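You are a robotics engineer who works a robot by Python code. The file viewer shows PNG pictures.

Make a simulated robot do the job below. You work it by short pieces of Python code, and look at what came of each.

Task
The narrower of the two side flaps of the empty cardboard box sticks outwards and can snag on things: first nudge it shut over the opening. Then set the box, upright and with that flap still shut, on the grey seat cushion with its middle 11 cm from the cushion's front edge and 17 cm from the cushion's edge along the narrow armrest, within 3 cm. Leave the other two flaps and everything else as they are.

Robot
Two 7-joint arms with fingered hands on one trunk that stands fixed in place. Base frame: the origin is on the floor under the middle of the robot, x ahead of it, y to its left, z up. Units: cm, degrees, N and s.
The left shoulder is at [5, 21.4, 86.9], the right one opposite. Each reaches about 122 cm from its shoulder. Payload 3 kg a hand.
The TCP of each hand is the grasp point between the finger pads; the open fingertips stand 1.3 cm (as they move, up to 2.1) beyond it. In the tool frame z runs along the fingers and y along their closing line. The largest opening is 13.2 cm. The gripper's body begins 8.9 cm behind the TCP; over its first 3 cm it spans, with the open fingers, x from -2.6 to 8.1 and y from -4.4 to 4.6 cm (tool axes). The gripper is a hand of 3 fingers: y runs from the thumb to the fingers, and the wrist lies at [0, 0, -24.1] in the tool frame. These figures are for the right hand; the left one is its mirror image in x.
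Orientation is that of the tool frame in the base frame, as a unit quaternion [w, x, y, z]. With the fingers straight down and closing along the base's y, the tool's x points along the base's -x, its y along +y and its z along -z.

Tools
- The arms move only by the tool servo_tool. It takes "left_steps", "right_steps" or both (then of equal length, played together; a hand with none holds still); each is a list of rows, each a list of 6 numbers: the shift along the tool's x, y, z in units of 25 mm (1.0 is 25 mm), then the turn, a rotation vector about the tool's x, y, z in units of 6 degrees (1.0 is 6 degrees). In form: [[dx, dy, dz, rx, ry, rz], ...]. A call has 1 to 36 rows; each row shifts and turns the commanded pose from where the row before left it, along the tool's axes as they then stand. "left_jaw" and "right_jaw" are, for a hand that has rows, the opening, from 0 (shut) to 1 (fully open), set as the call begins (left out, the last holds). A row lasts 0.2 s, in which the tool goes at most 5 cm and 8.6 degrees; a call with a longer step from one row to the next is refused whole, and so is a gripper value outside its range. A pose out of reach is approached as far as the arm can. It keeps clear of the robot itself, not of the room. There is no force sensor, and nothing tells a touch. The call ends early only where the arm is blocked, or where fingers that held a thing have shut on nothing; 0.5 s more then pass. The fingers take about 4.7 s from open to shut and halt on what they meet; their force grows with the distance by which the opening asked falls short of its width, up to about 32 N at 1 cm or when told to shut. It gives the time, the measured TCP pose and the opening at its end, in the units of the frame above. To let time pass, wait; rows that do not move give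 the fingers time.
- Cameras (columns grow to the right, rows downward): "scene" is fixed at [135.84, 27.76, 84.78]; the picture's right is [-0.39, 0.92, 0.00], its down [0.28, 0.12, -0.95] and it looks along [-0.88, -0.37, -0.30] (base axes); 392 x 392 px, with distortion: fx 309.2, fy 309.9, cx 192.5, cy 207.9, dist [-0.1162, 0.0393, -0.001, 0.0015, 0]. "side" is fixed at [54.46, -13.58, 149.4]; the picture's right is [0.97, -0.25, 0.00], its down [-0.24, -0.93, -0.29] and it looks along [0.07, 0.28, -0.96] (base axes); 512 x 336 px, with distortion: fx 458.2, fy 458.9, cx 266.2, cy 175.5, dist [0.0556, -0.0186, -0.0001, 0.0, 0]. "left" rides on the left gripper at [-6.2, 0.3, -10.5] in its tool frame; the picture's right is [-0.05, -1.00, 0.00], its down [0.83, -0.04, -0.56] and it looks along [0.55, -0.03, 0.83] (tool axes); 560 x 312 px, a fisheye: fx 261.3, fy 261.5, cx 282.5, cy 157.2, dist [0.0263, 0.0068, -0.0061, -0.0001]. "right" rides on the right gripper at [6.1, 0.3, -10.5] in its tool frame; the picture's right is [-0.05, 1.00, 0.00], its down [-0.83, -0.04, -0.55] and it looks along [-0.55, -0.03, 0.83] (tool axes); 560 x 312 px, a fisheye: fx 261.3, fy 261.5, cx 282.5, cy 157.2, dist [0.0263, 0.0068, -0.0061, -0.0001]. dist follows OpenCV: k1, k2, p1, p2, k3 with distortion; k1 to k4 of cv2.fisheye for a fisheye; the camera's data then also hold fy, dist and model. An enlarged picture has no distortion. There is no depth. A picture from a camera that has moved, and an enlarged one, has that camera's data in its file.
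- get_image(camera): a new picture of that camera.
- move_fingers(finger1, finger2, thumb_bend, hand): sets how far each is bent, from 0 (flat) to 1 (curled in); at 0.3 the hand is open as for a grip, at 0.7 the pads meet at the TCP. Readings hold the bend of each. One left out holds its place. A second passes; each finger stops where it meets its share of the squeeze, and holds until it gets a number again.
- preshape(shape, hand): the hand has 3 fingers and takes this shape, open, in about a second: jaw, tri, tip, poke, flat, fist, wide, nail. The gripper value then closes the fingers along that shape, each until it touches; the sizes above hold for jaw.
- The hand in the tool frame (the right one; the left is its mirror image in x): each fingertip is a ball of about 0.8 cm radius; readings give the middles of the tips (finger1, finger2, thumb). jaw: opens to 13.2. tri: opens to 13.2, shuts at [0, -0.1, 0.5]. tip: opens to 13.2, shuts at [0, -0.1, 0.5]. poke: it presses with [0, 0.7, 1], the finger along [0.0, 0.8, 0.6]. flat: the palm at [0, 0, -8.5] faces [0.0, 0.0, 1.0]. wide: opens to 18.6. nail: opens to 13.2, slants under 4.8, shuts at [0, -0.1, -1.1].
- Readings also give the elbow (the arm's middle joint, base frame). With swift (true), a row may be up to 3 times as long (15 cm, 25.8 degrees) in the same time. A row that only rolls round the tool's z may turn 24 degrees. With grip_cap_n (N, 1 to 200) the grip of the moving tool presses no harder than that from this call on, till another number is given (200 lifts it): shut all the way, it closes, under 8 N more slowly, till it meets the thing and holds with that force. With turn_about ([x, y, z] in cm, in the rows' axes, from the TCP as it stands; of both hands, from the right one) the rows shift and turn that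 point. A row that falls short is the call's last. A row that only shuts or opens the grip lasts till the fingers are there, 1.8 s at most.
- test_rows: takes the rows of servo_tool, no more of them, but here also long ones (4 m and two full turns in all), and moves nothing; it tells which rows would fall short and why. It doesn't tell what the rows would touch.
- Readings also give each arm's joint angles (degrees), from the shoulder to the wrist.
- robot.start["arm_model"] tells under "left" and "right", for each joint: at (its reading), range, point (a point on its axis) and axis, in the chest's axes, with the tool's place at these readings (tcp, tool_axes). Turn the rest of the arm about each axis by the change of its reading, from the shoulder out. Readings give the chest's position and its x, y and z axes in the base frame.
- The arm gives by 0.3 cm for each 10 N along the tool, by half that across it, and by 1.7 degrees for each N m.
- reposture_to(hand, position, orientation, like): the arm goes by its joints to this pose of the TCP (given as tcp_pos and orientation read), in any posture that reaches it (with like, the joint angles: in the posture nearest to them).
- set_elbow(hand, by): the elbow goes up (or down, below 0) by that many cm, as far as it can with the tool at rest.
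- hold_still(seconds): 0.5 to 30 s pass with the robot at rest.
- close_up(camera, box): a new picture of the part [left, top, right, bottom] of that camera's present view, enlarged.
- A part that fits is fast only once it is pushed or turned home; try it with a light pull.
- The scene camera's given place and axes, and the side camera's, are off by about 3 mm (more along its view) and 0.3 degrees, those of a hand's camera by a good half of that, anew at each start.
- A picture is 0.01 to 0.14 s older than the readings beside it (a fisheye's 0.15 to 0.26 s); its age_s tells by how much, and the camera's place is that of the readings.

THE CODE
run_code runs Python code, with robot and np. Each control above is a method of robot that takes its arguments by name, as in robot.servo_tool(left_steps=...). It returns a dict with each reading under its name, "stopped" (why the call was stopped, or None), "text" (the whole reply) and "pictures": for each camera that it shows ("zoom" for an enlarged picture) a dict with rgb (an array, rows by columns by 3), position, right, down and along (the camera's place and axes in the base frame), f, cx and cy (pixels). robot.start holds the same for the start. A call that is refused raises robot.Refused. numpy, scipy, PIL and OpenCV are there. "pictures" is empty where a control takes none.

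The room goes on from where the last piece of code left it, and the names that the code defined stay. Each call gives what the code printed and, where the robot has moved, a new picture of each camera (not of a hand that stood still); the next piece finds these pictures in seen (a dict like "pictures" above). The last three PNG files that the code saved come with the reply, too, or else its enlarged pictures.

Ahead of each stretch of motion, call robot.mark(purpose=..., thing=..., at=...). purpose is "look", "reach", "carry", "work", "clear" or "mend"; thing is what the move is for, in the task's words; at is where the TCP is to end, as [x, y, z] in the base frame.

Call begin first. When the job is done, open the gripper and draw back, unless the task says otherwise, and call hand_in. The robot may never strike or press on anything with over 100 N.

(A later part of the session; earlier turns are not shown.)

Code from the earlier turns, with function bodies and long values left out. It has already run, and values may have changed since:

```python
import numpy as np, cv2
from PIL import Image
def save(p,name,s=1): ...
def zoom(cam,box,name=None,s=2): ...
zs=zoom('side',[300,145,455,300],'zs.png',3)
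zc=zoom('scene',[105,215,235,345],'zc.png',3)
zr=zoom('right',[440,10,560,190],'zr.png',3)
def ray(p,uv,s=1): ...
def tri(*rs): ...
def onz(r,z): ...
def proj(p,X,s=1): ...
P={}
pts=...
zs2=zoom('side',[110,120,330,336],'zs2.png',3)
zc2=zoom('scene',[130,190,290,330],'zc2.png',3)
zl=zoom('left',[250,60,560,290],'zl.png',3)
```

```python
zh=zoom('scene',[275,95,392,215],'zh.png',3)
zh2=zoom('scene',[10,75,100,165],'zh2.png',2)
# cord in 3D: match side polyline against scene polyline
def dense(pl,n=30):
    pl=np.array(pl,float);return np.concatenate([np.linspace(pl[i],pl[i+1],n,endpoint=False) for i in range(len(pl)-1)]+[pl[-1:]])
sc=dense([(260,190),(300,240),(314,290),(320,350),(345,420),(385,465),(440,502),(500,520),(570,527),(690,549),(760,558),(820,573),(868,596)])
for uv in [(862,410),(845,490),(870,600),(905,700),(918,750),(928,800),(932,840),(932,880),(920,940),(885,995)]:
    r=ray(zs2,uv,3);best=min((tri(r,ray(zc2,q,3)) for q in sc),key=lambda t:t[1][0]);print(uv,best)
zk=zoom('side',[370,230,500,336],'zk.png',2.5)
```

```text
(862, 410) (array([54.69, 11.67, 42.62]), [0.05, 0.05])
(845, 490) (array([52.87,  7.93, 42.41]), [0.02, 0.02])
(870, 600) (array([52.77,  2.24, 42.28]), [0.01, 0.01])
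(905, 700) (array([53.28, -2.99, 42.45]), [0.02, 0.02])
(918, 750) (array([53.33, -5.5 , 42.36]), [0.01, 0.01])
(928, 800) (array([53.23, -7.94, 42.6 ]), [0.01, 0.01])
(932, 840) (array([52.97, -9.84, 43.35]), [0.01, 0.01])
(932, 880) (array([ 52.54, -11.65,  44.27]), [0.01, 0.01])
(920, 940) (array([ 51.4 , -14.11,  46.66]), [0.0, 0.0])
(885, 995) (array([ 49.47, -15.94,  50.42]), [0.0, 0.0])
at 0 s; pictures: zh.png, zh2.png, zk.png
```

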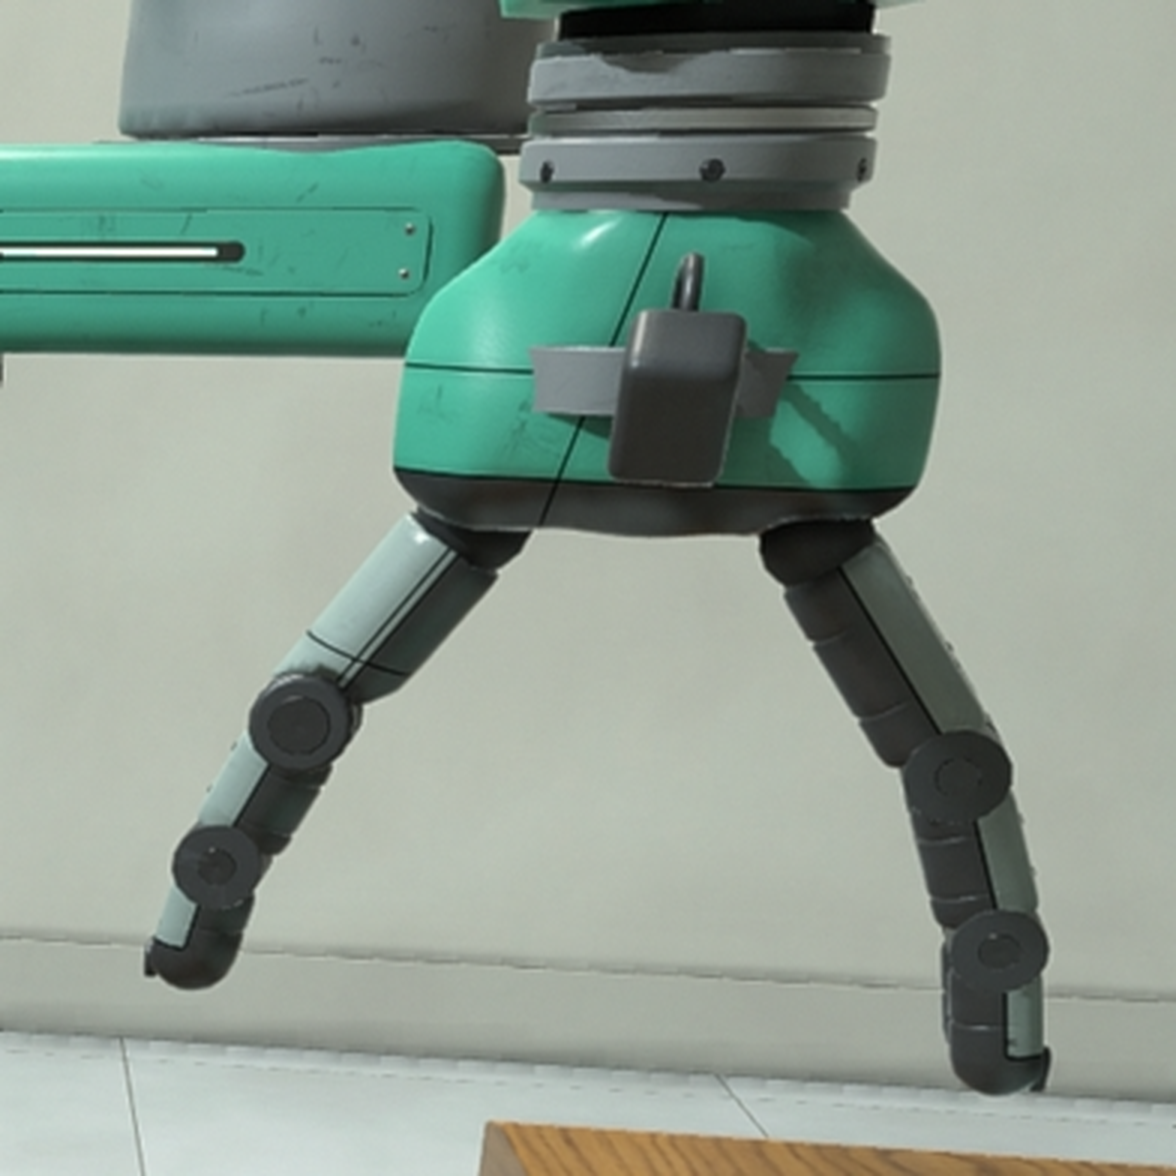

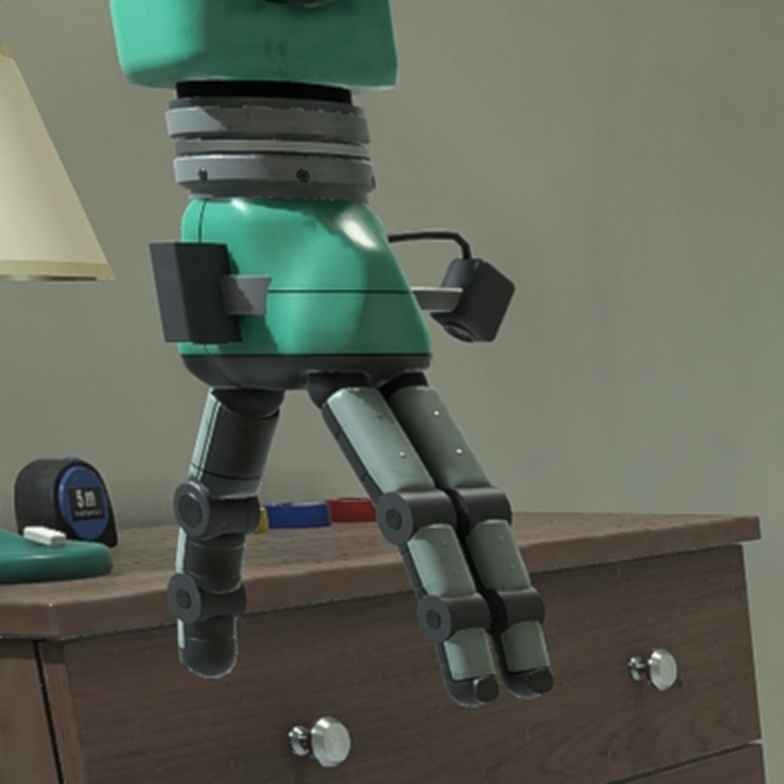

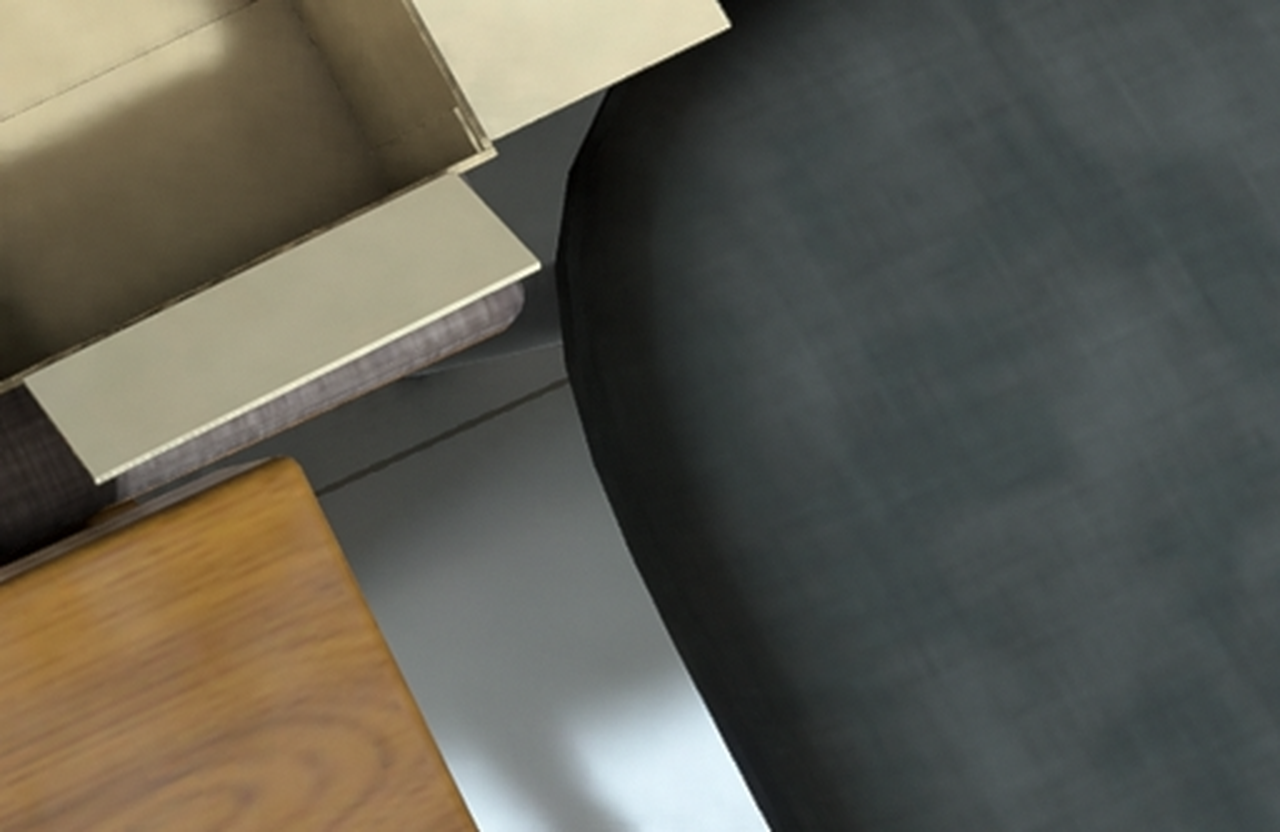

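```python
from scipy.spatial.transform import Rotation as Rot, Slerp
from scipy.interpolate import PchipInterpolator
S=dict(robot.start)
def upd(r):
    S.update({k:v for k,v in r.items() if k!='pictures'});return r
def pose(h):
    q=S[h+'_orientation'];return np.array(S[h+'_tcp_pos'],float),Rot.from_quat([q[1],q[2],q[3],q[0]])
def rows_from(p,R,poses):
    rows=[]
    for p2,R2 in poses:
        rows.append([float(x) for x in np.r_[R.inv().apply(p2-p)/2.5,np.degrees((R.inv()*R2).as_rotvec())/6]]);p,R=p2,R2
    return rows
def path(p,R,wps,v=3.5,w=7.5,nmin=3):
    ps=np.array([p]+[np.array(a,float) for a,_ in wps]);Rs=Rot.concatenate([R]+[b for _,b in wps])
    c=[max(np.linalg.norm(ps[i+1]-ps[i])/v,np.degrees((Rs[i].inv()*Rs[i+1]).magnitude())/w,1e-3) for i in range(len(wps))]
    s=np.r_[0,np.cumsum(c)];f=PchipInterpolator(s,ps);sl=Slerp(s,Rs)
    n=max(nmin,int(np.ceil(s[-1]))+3)
    k=np.arange(n);sp=np.minimum(1,np.minimum((k+1)/2.5,(n-k)/4.));t=np.clip(np.cumsum(sp)/sp.sum()*s[-1],0,s[-1])
    return [(f(x),sl(x)) for x in t]
def show(h):
    print({k:S[k] for k in S if k.startswith(h) or k in('t','stopped')})
def go(h,wps,v=3.5,w=7.5,nmin=3,test=False,**kw):
    p,R=pose(h);rows=rows_from(p,R,path(p,R,wps,v,w,nmin))
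    if test: print(len(rows),robot.test_rows(**{h+'_steps':rows})['text']);return
    r=upd(robot.servo_tool(**{h+'_steps':rows},**kw));print(len(rows),'rows');show(h);return r
def down(yaw_y):
    y=np.array([np.cos(np.radians(yaw_y)),np.sin(np.radians(yaw_y)),0]);z=np.array([0,0,-1.])
    return Rot.from_matrix(np.stack([np.cross(y,z),y,z],1))
ab=np.radians(10.3);ub=np.array([np.cos(ab),np.sin(ab),0]);vb=np.array([-np.sin(ab),np.cos(ab),0]);Z=np.array([0,0,1.])
H=np.array([80.8,-9.6,51.2])
Rn=Rot.from_rotvec(ub*np.radians(8))*down(100.3)
Rg=Rot.from_rotvec(ub*np.radians(5))*down(10.3)
print(Rn.as_matrix(),Rg.as_matrix())
p,R=pose('right')
pl=[(H+1.2*ub-5*vb+8*Z,Rn),(H+1.2*ub-5*vb+1*Z,Rn),(H+1.2*ub+3*vb+1.5*Z,Rn),(H+1.2*ub+3*vb+8*Z,Rn),(np.array([72.7,-2.5,56]),Rg),(np.array([72.7,-2.5,45]),Rg),(np.array([72.7,-2.5,52]),Rg),(np.array([44.5,-3.5,52]),Rg),(np.array([44.5,-3.5,45]),Rg),(np.array([44.5,-3.5,66]),Rg)]
print(robot.test_rows(right_steps=rows_from(p,R,pl))['text'])
robot.mark(purpose='reach',thing='narrow side flap of the cardboard box',at=[float(x) for x in H+1.2*ub-5*vb+1.2*Z])
upd(robot.preshape(shape='poke',hand='right'));show('right')
zh2=zoom('scene',[10,75,100,165],'zh2.png',2)
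```

```text
[[-0.98 -0.18 -0.02]
 [-0.18  0.97  0.14]
 [ 0.    0.14 -0.99]] [[-0.18  0.98 -0.02]
 [ 0.98  0.18  0.09]
 [ 0.09 -0.   -1.  ]]
every row is in reach
right fingertips at the last pose, as now bent (base frame): [[51.5, -1.1, 65.6], [51.9, -3.4, 65.4], [37.1, -4.9, 65.6]]
{'stopped': None, 't': 1.6, 'right_tcp_pos': [71.27, -43.64, 74.3], 'right_orientation': [0.0, 0.036, 0.999, 0.001], 'right_grip_width': 0.01, 'right_shape': 'poke', 'right_bend': [0.73, 0.73, 1.0], 'right_fingertips': [[1.21, 1.54, -1.84], [-1.19, 1.52, -1.84], [-0.03, 2.48, -1.53]], 'right_joint angles': [-2.6, 21.0, 16.4, 12.4, -15.9, 21.5, -106.2], 'right_elbow': [51.78, -36.36, 117.04]}
at 2 s; pictures: scene, right, side, zh2.png
```

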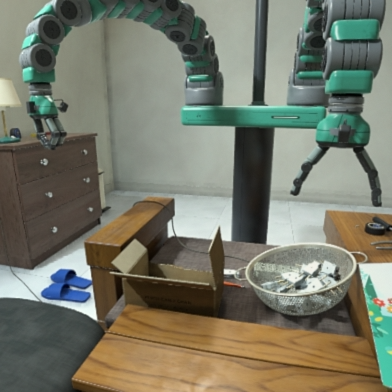

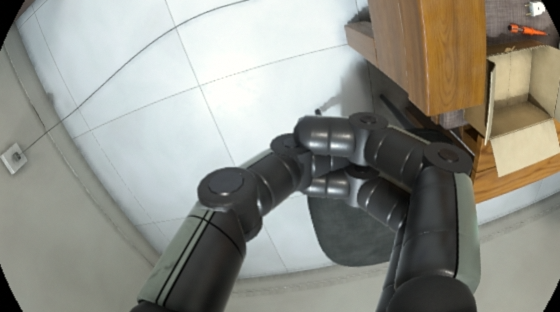

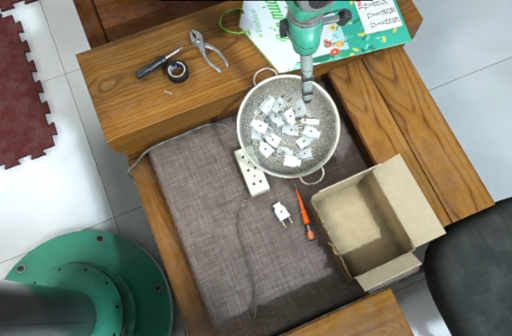

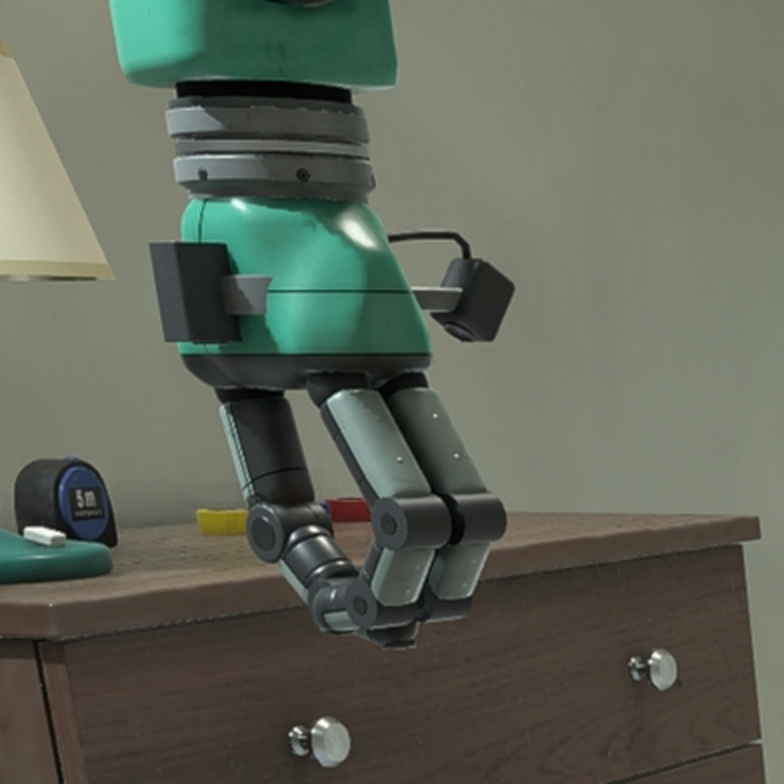

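```python
r=robot.get_image(camera='right');print(r['text']);save(r['pictures']['right'],'r.png',2.5)
zh2=zoom('scene',[25,105,75,155],'zh2.png',2)
```

```text
taken
at 2 s; pictures: r.png, zh2.png
```

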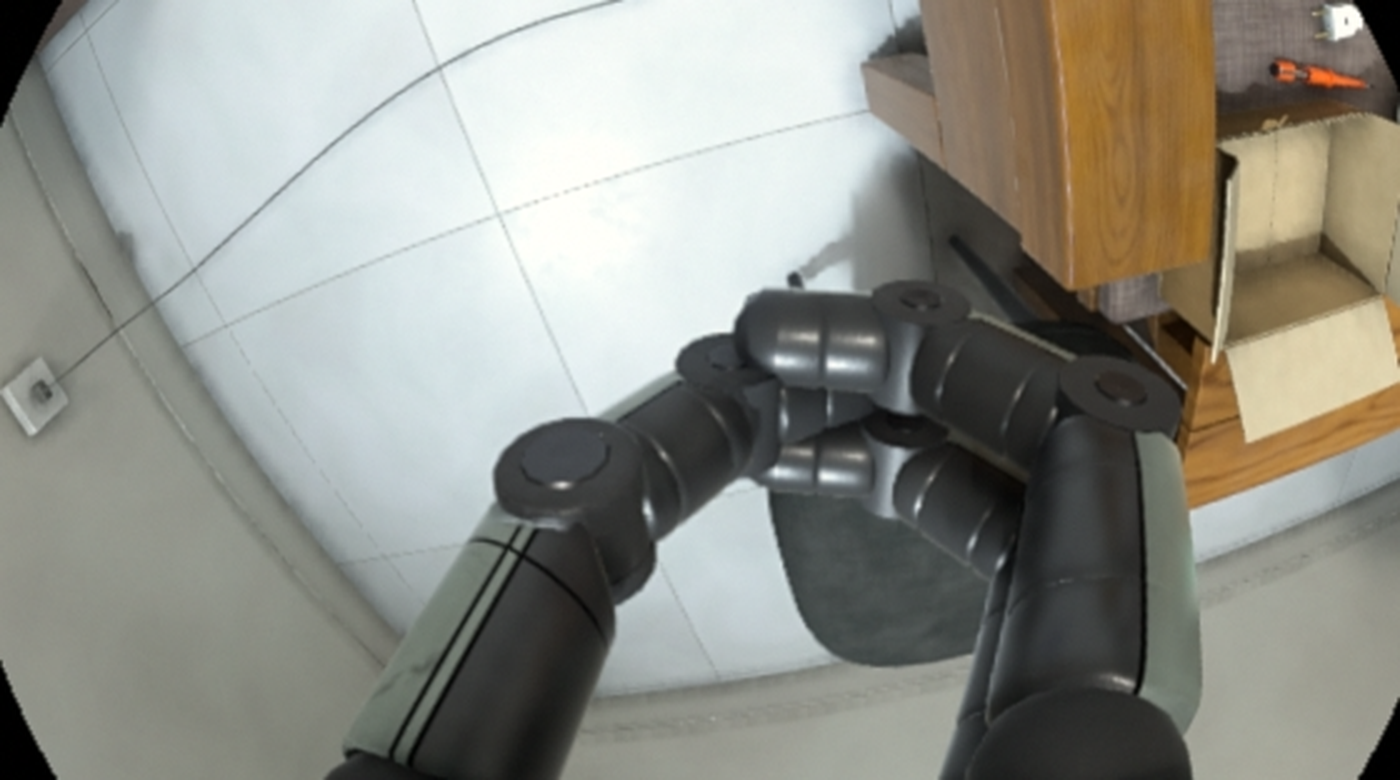

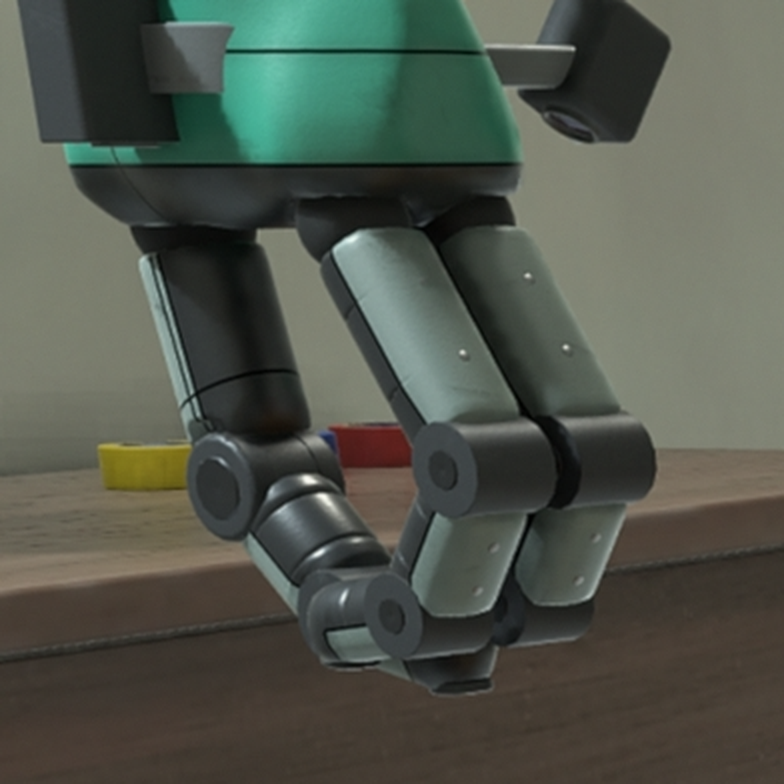

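```python
upd(robot.move_fingers(finger1=0.3,finger2=0.3,thumb_bend=0.73,hand='right'));show('right')
zh2=zoom('scene',[25,105,80,160],'zh2.png',2)
```

```text
{'stopped': None, 't': 2.9, 'right_tcp_pos': [71.27, -43.64, 74.29], 'right_orientation': [0.0, 0.036, 0.999, 0.001], 'right_grip_width': 0.01, 'right_shape': 'fingers', 'right_bend': [0.72, 0.72, 0.9], 'right_fingertips': [[1.19, 1.27, -1.12], [-1.17, 1.32, -1.11], [-0.05, 1.57, -1.24]], 'right_joint angles': [-2.6, 21.0, 16.4, 12.4, -15.9, 21.5, -106.2], 'right_elbow': [51.78, -36.36, 117.04]}
at 3 s; pictures: scene, side, zh2.png
```

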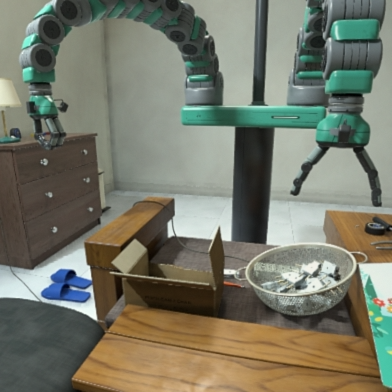

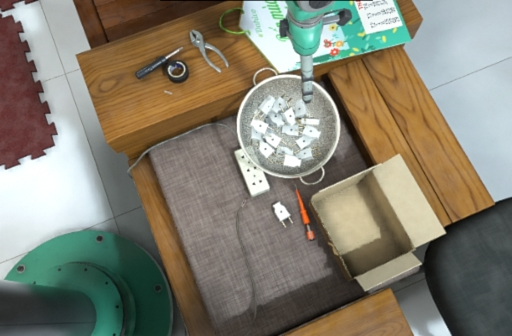

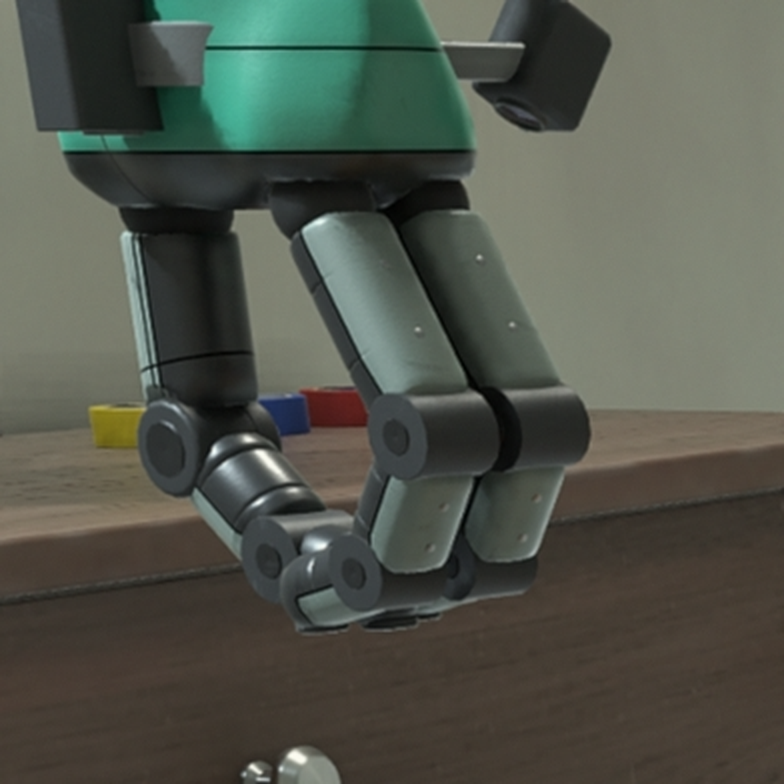

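```python
A=H+1.3*ub-4.8*vb+7*Z
robot.mark(purpose='reach',thing='narrow side flap of the cardboard box',at=[float(x) for x in A])
go('right',[(A-3*vb+4*Z-0.5*ub,Rn),(A,Rn)],v=3.3)
zc=zoom('scene',[85,185,235,335],'zc.png',3)
```

```text
15 rows
{'stopped': None, 't': 6.3, 'right_tcp_pos': [82.99, -14.12, 58.24], 'right_orientation': [-0.005, -0.092, 0.993, 0.069], 'right_grip_width': 6.32, 'right_shape': 'fingers', 'right_bend': [0.3, 0.3, 0.74], 'right_fingertips': [[1.28, 7.39, 0.61], [-1.18, 7.38, 0.57], [-0.06, -0.26, 0.22]], 'right_joint angles': [-11.1, 33.5, 6.2, 0.3, 10.1, 26.8, -103.6], 'right_elbow': [60.57, -18.33, 96.27], "right joints allow a turn about the tool's z of": [270.0, -80.0]}
at 6 s; pictures: scene, right, side, zc.png
```

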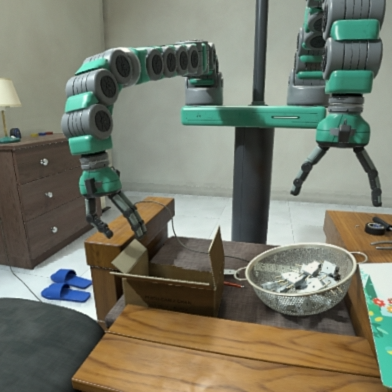

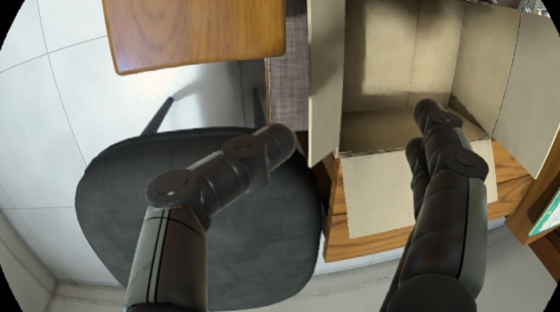

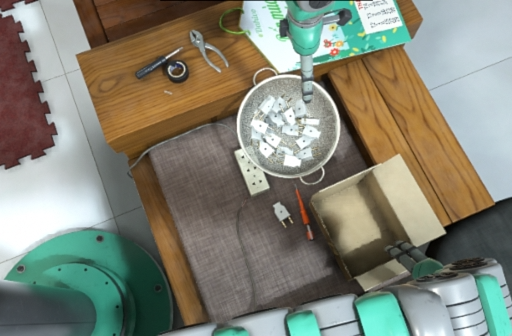

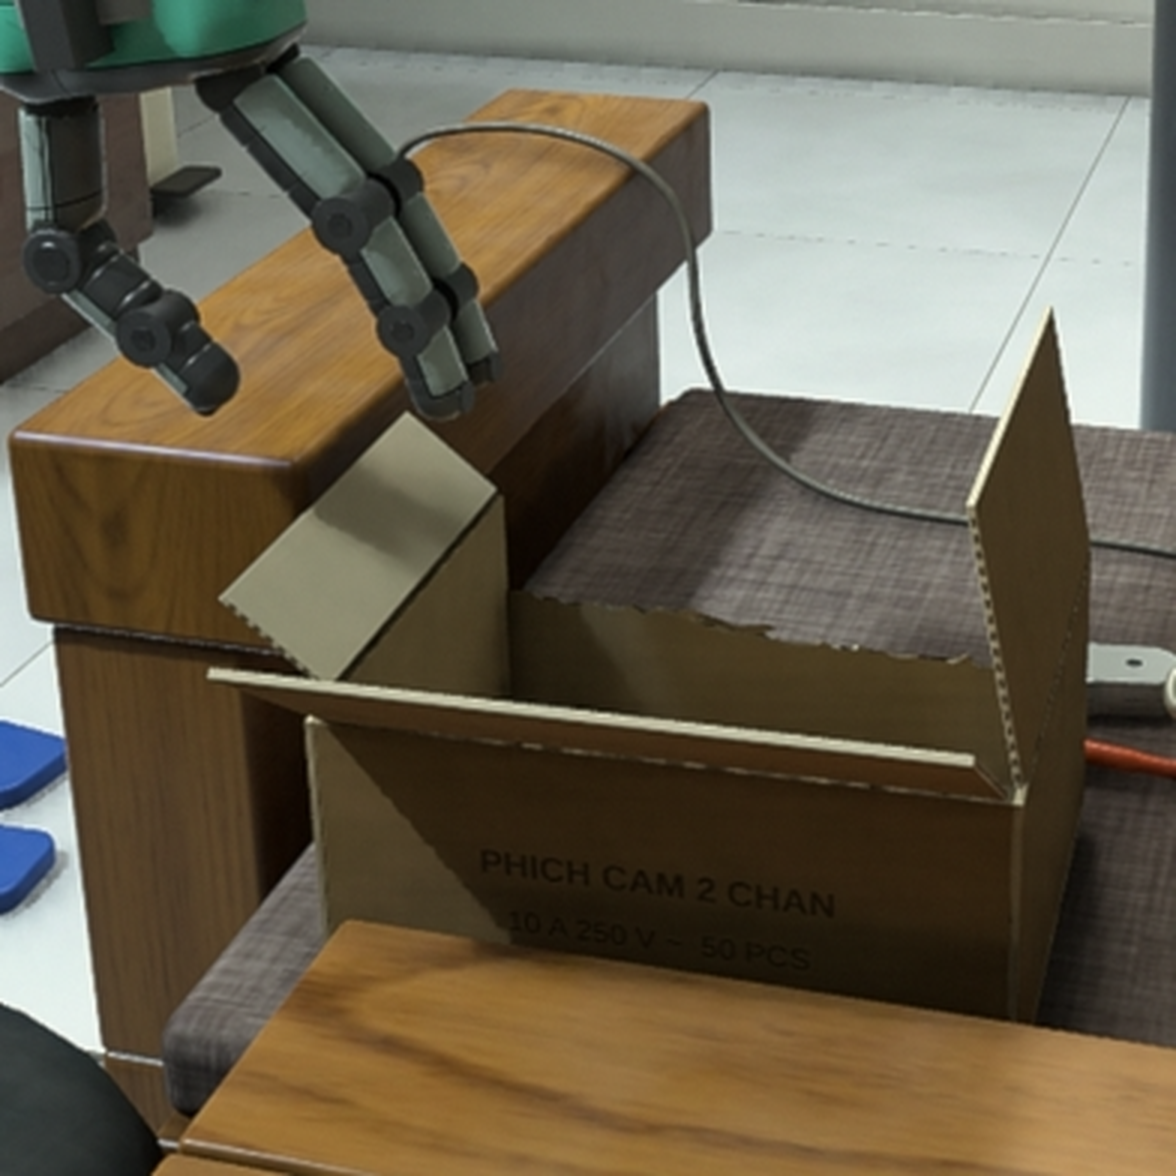

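```python
def tips(h='right'):
    p,R=pose(h);return p+R.apply(np.array(S[h+'_fingertips']))
def overlay(pic,X,name,s=3):
    im=cv2.resize(np.ascontiguousarray(pic['rgb']),None,fx=s,fy=s,interpolation=cv2.INTER_CUBIC)
    for q in proj(pic,X,s): cv2.circle(im,(int(round(q[0])),int(round(q[1]))),4,(255,0,0),-1)
    Image.fromarray(im).save(name)
X=np.array(list(P.values())+[[79.86,-14.32,54.25]]+list(tips()))
r1=seen['right']
overlay(r1,X,'r.png');overlay(zc,X,'zc.png')
def B(x): x=np.array(x)-H;return np.array([x@ub,x@vb,x[...,2]]).T
print(B(tips()))
for k in P: print(k,B(P[k]))
```

```text
[[ 0.03  2.56  7.45]
 [ 2.49  2.55  7.5 ]
 [ 1.41 -5.07  6.79]]
nf_tip_near [-6.45 -3.05  2.69]
nf_tip_far [ 6.65 -3.09  2.45]
nf_h_near [-6.46  0.01  0.18]
nf_h_far [ 6.74 -0.05  0.28]
rim_far_r [ 8.02  0.   -0.17]
rim_far_l [ 7.87 19.59  0.07]
lf_r [13.63  0.25  4.37]
lf_l [13.59 19.37  4.48]
tf_near [-6.67 18.3   8.04]
tf_far [ 7.67 18.25  7.99]
rim_near_l [-6.62 19.76 -0.31]
tape [-7.39  9.16 -4.37]
at 6 s; pictures: r.png, zc.png
```

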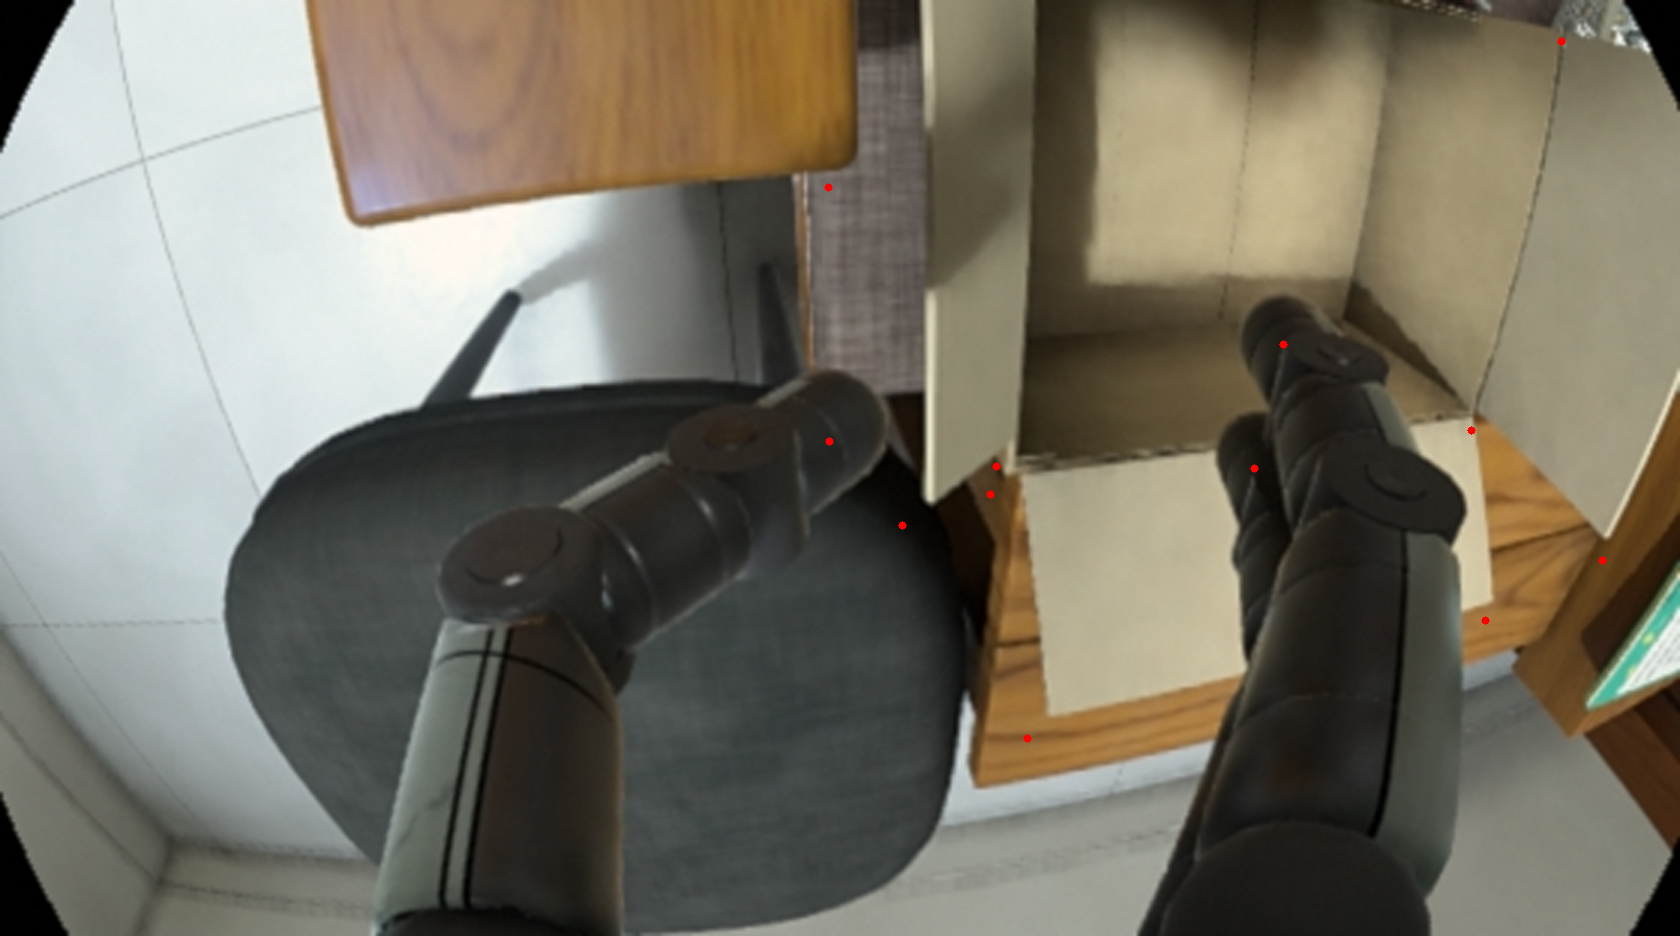

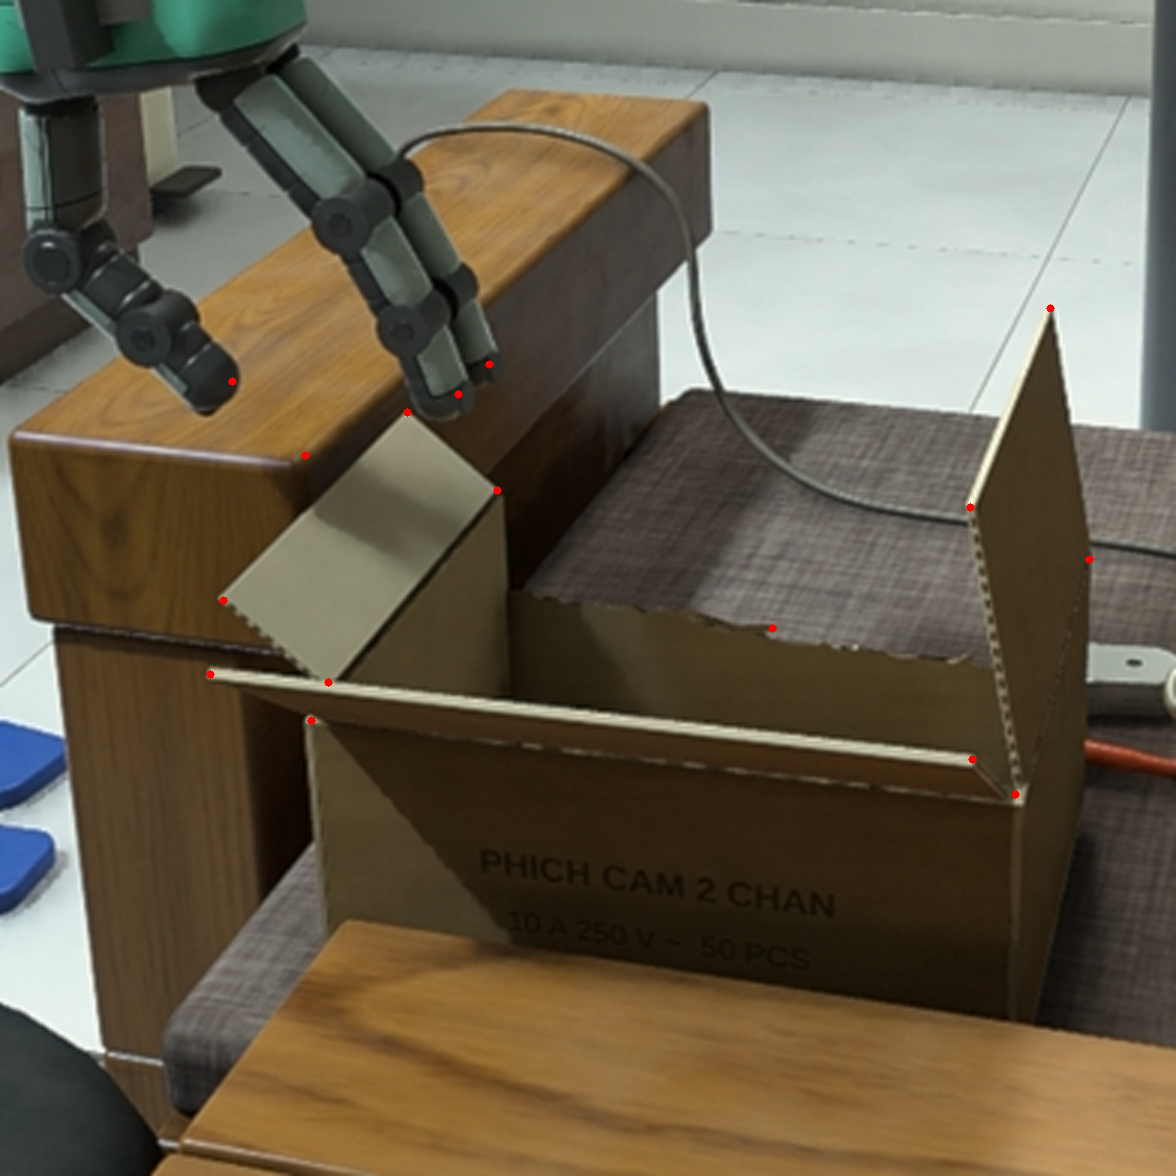

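```python
for k,uv in {'nf_tip_far':(929,502),'rim_far_l':(1476,415),'lf_r':(1049,715),'lf_l':(1493,600),'tf_far':(1608,538)}.items():
    X,e=tri(ray(r1,uv,3),ray(zr,pts[k][2],3));print(k,X,e,X-P[k],B(X)-B(P[k]))
    X,e=tri(ray(r1,uv,3),ray(r1,uv,3),ray(zr,pts[k][2],3),ray(zc,proj(zc,P[k],3)[0],3));print('   ',X,e,X-P[k],B(X)-B(P[k]))
```

```text
nf_tip_far [ 87.1  -11.    53.99] [0.11, 0.11] [-0.8   0.45  0.34] [-0.71  0.59  0.34]
    [ 87.42 -11.    53.65] [0.23, 0.23, 0.3, 0.65] [-0.47  0.45  0.  ] [-0.39  0.53  0.  ]
rim_far_l [84.39 11.07 51.35] [0.13, 0.13] [-0.65 -0.01  0.09] [-0.65  0.1   0.09]
    [84.48 11.12 51.18] [0.05, 0.05, 0.26, 0.29] [-0.56  0.03 -0.08] [-0.54  0.13 -0.08]
lf_r [93.45 -6.36 55.52] [0.16, 0.16] [-0.72  0.56 -0.05] [-0.61  0.68 -0.05]
    [93.59 -6.53 55.45] [0.26, 0.26, 0.3, 0.67] [-0.57  0.39 -0.12] [-0.49  0.49 -0.12]
lf_l [93.21 19.03 52.18] [0.04, 0.04] [ 2.5   7.14 -3.49] [ 3.73  6.58 -3.49]
    [90.02 11.91 55.54] [0.14, 0.14, 0.36, 0.33] [-0.69  0.02 -0.13] [-0.67  0.14 -0.13]
tf_far [85.39 12.76 57.92] [0.14, 0.14] [ 0.31  3.03 -1.27] [ 0.84  2.93 -1.27]
    [84.44  9.67 59.08] [0.11, 0.11, 0.37, 0.23] [-0.65 -0.06 -0.11] [-0.65  0.06 -0.11]
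at 6 s; pictures: none, as the robot has not moved
```

```python
H2=H+0.4*vb+0.05*Z
toff=Rn.apply([-0.03,-0.26,0.22])
def th(v,z,u=0.9): return H2+u*ub+v*vb+z*Z-toff
def arc(phi,r=2.9,o=1.0):
    a=np.radians(phi);return th(r*np.cos(a)-o*np.sin(a),r*np.sin(a)+o*np.cos(a))
L=lambda x:[round(float(a),2) for a in x]
robot.mark(purpose='reach',thing='narrow side flap of the cardboard box',at=L(th(-3.7,0.7)))
go('right',[(th(-4.8,2.4),Rn),(th(-4.4,1.1),Rn),(th(-3.7,0.7),Rn)],v=1.5)
robot.mark(purpose='work',thing='narrow side flap of the cardboard box',at=L(arc(102)))
go('right',[(arc(a),Rn) for a in (142,132,122,112,102)],v=0.6)
zc1=zoom('scene',[85,185,235,335]);overlay(zc1,np.array(list(P.values())),'zc.png')
```

```text
8 rows
{'stopped': None, 't': 8.4, 'right_tcp_pos': [82.0, -12.53, 52.18], 'right_orientation': [-0.007, -0.087, 0.994, 0.067], 'right_grip_width': 6.32, 'right_shape': 'fingers', 'right_bend': [0.3, 0.3, 0.74], 'right_fingertips': [[1.28, 7.39, 0.61], [-1.18, 7.38, 0.57], [-0.04, -0.48, 0.21]], 'right_joint angles': [-7.2, 35.7, 2.7, -0.8, 9.7, 25.8, -100.4], 'right_elbow': [59.97, -17.7, 91.12], "right joints allow a turn about the tool's z of": [270.0, -70.0]}
9 rows
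{'stopped': None, 't': 10.5, 'right_tcp_pos': [81.87, -10.49, 54.01], 'right_orientation': [-0.008, -0.091, 0.993, 0.072], 'right_grip_width': 6.34, 'right_shape': 'fingers', 'right_bend': [0.3, 0.3, 0.74], 'right_fingertips': [[1.28, 7.39, 0.61], [-1.18, 7.38, 0.57], [-0.04, -0.48, 0.21]], 'right_joint angles': [-7.8, 34.3, 2.2, 0.8, 9.4, 25.1, -99.5], 'right_elbow': [59.89, -16.48, 93.63], "right joints allow a turn about the tool's z of": [270.0, -80.0]}
at 11 s; pictures: scene, right, side, zc.png
```

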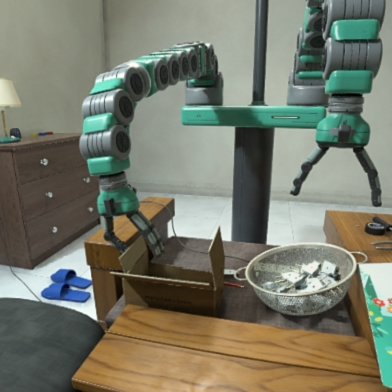

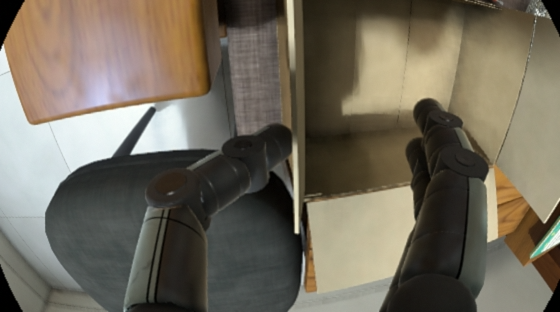

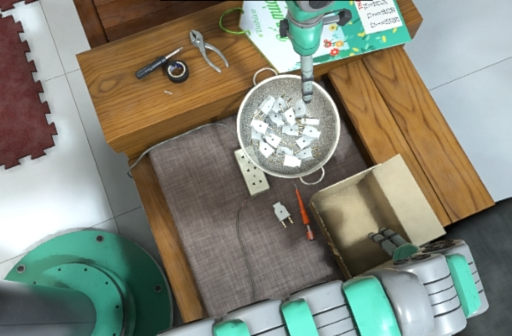

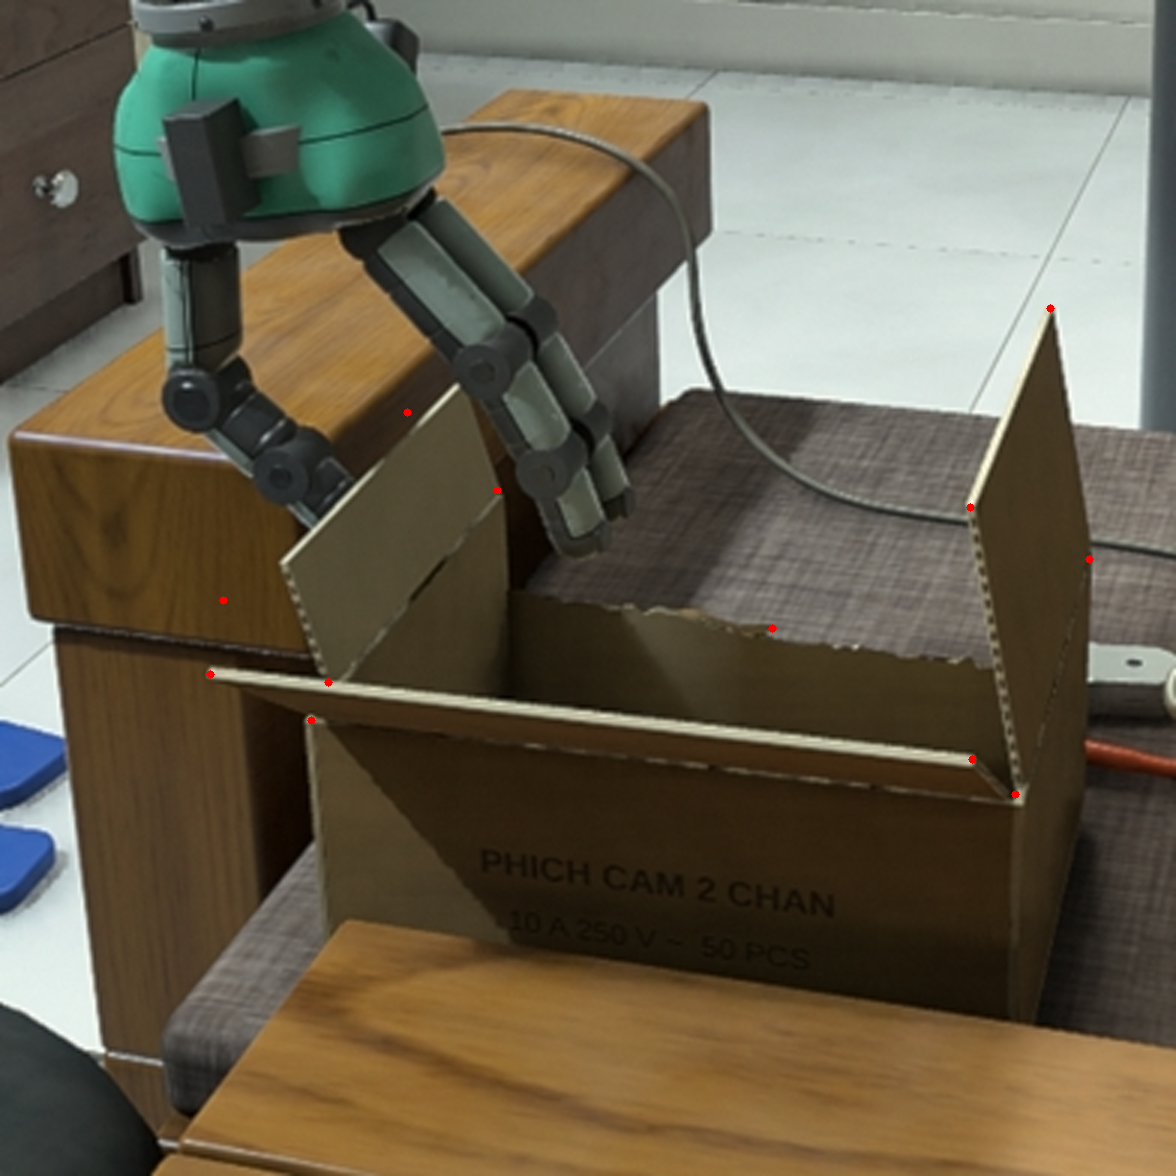

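```python
toff=Rn.apply(S['right_fingertips'][2])
robot.mark(purpose='work',thing='narrow side flap of the cardboard box',at=L(arc(0,r=2.7)))
go('right',[(arc(a,r=2.8 if a>50 else 2.7),Rn) for a in (90,75,60,45,30,15,0)],v=0.6)
zc1=zoom('scene',[85,185,235,335]);overlay(zc1,np.array(list(P.values())),'zc.png')
zf=zoom('scene',[110,235,180,295],'zf.png',2.5)
```

```text
13 rows
{'stopped': None, 't': 13.3, 'right_tcp_pos': [81.08, -5.81, 52.81], 'right_orientation': [-0.008, -0.091, 0.993, 0.072], 'right_grip_width': 6.34, 'right_shape': 'fingers', 'right_bend': [0.3, 0.3, 0.74], 'right_fingertips': [[1.28, 7.39, 0.61], [-1.18, 7.38, 0.57], [-0.04, -0.48, 0.21]], 'right_joint angles': [-9.5, 34.8, 1.0, 0.5, 9.1, 24.7, -95.5], 'right_elbow': [59.8, -13.25, 92.47], "right joints allow a turn about the tool's z of": [270.0, -80.0]}
at 13 s; pictures: scene, right, side, zc.png, zf.png
```

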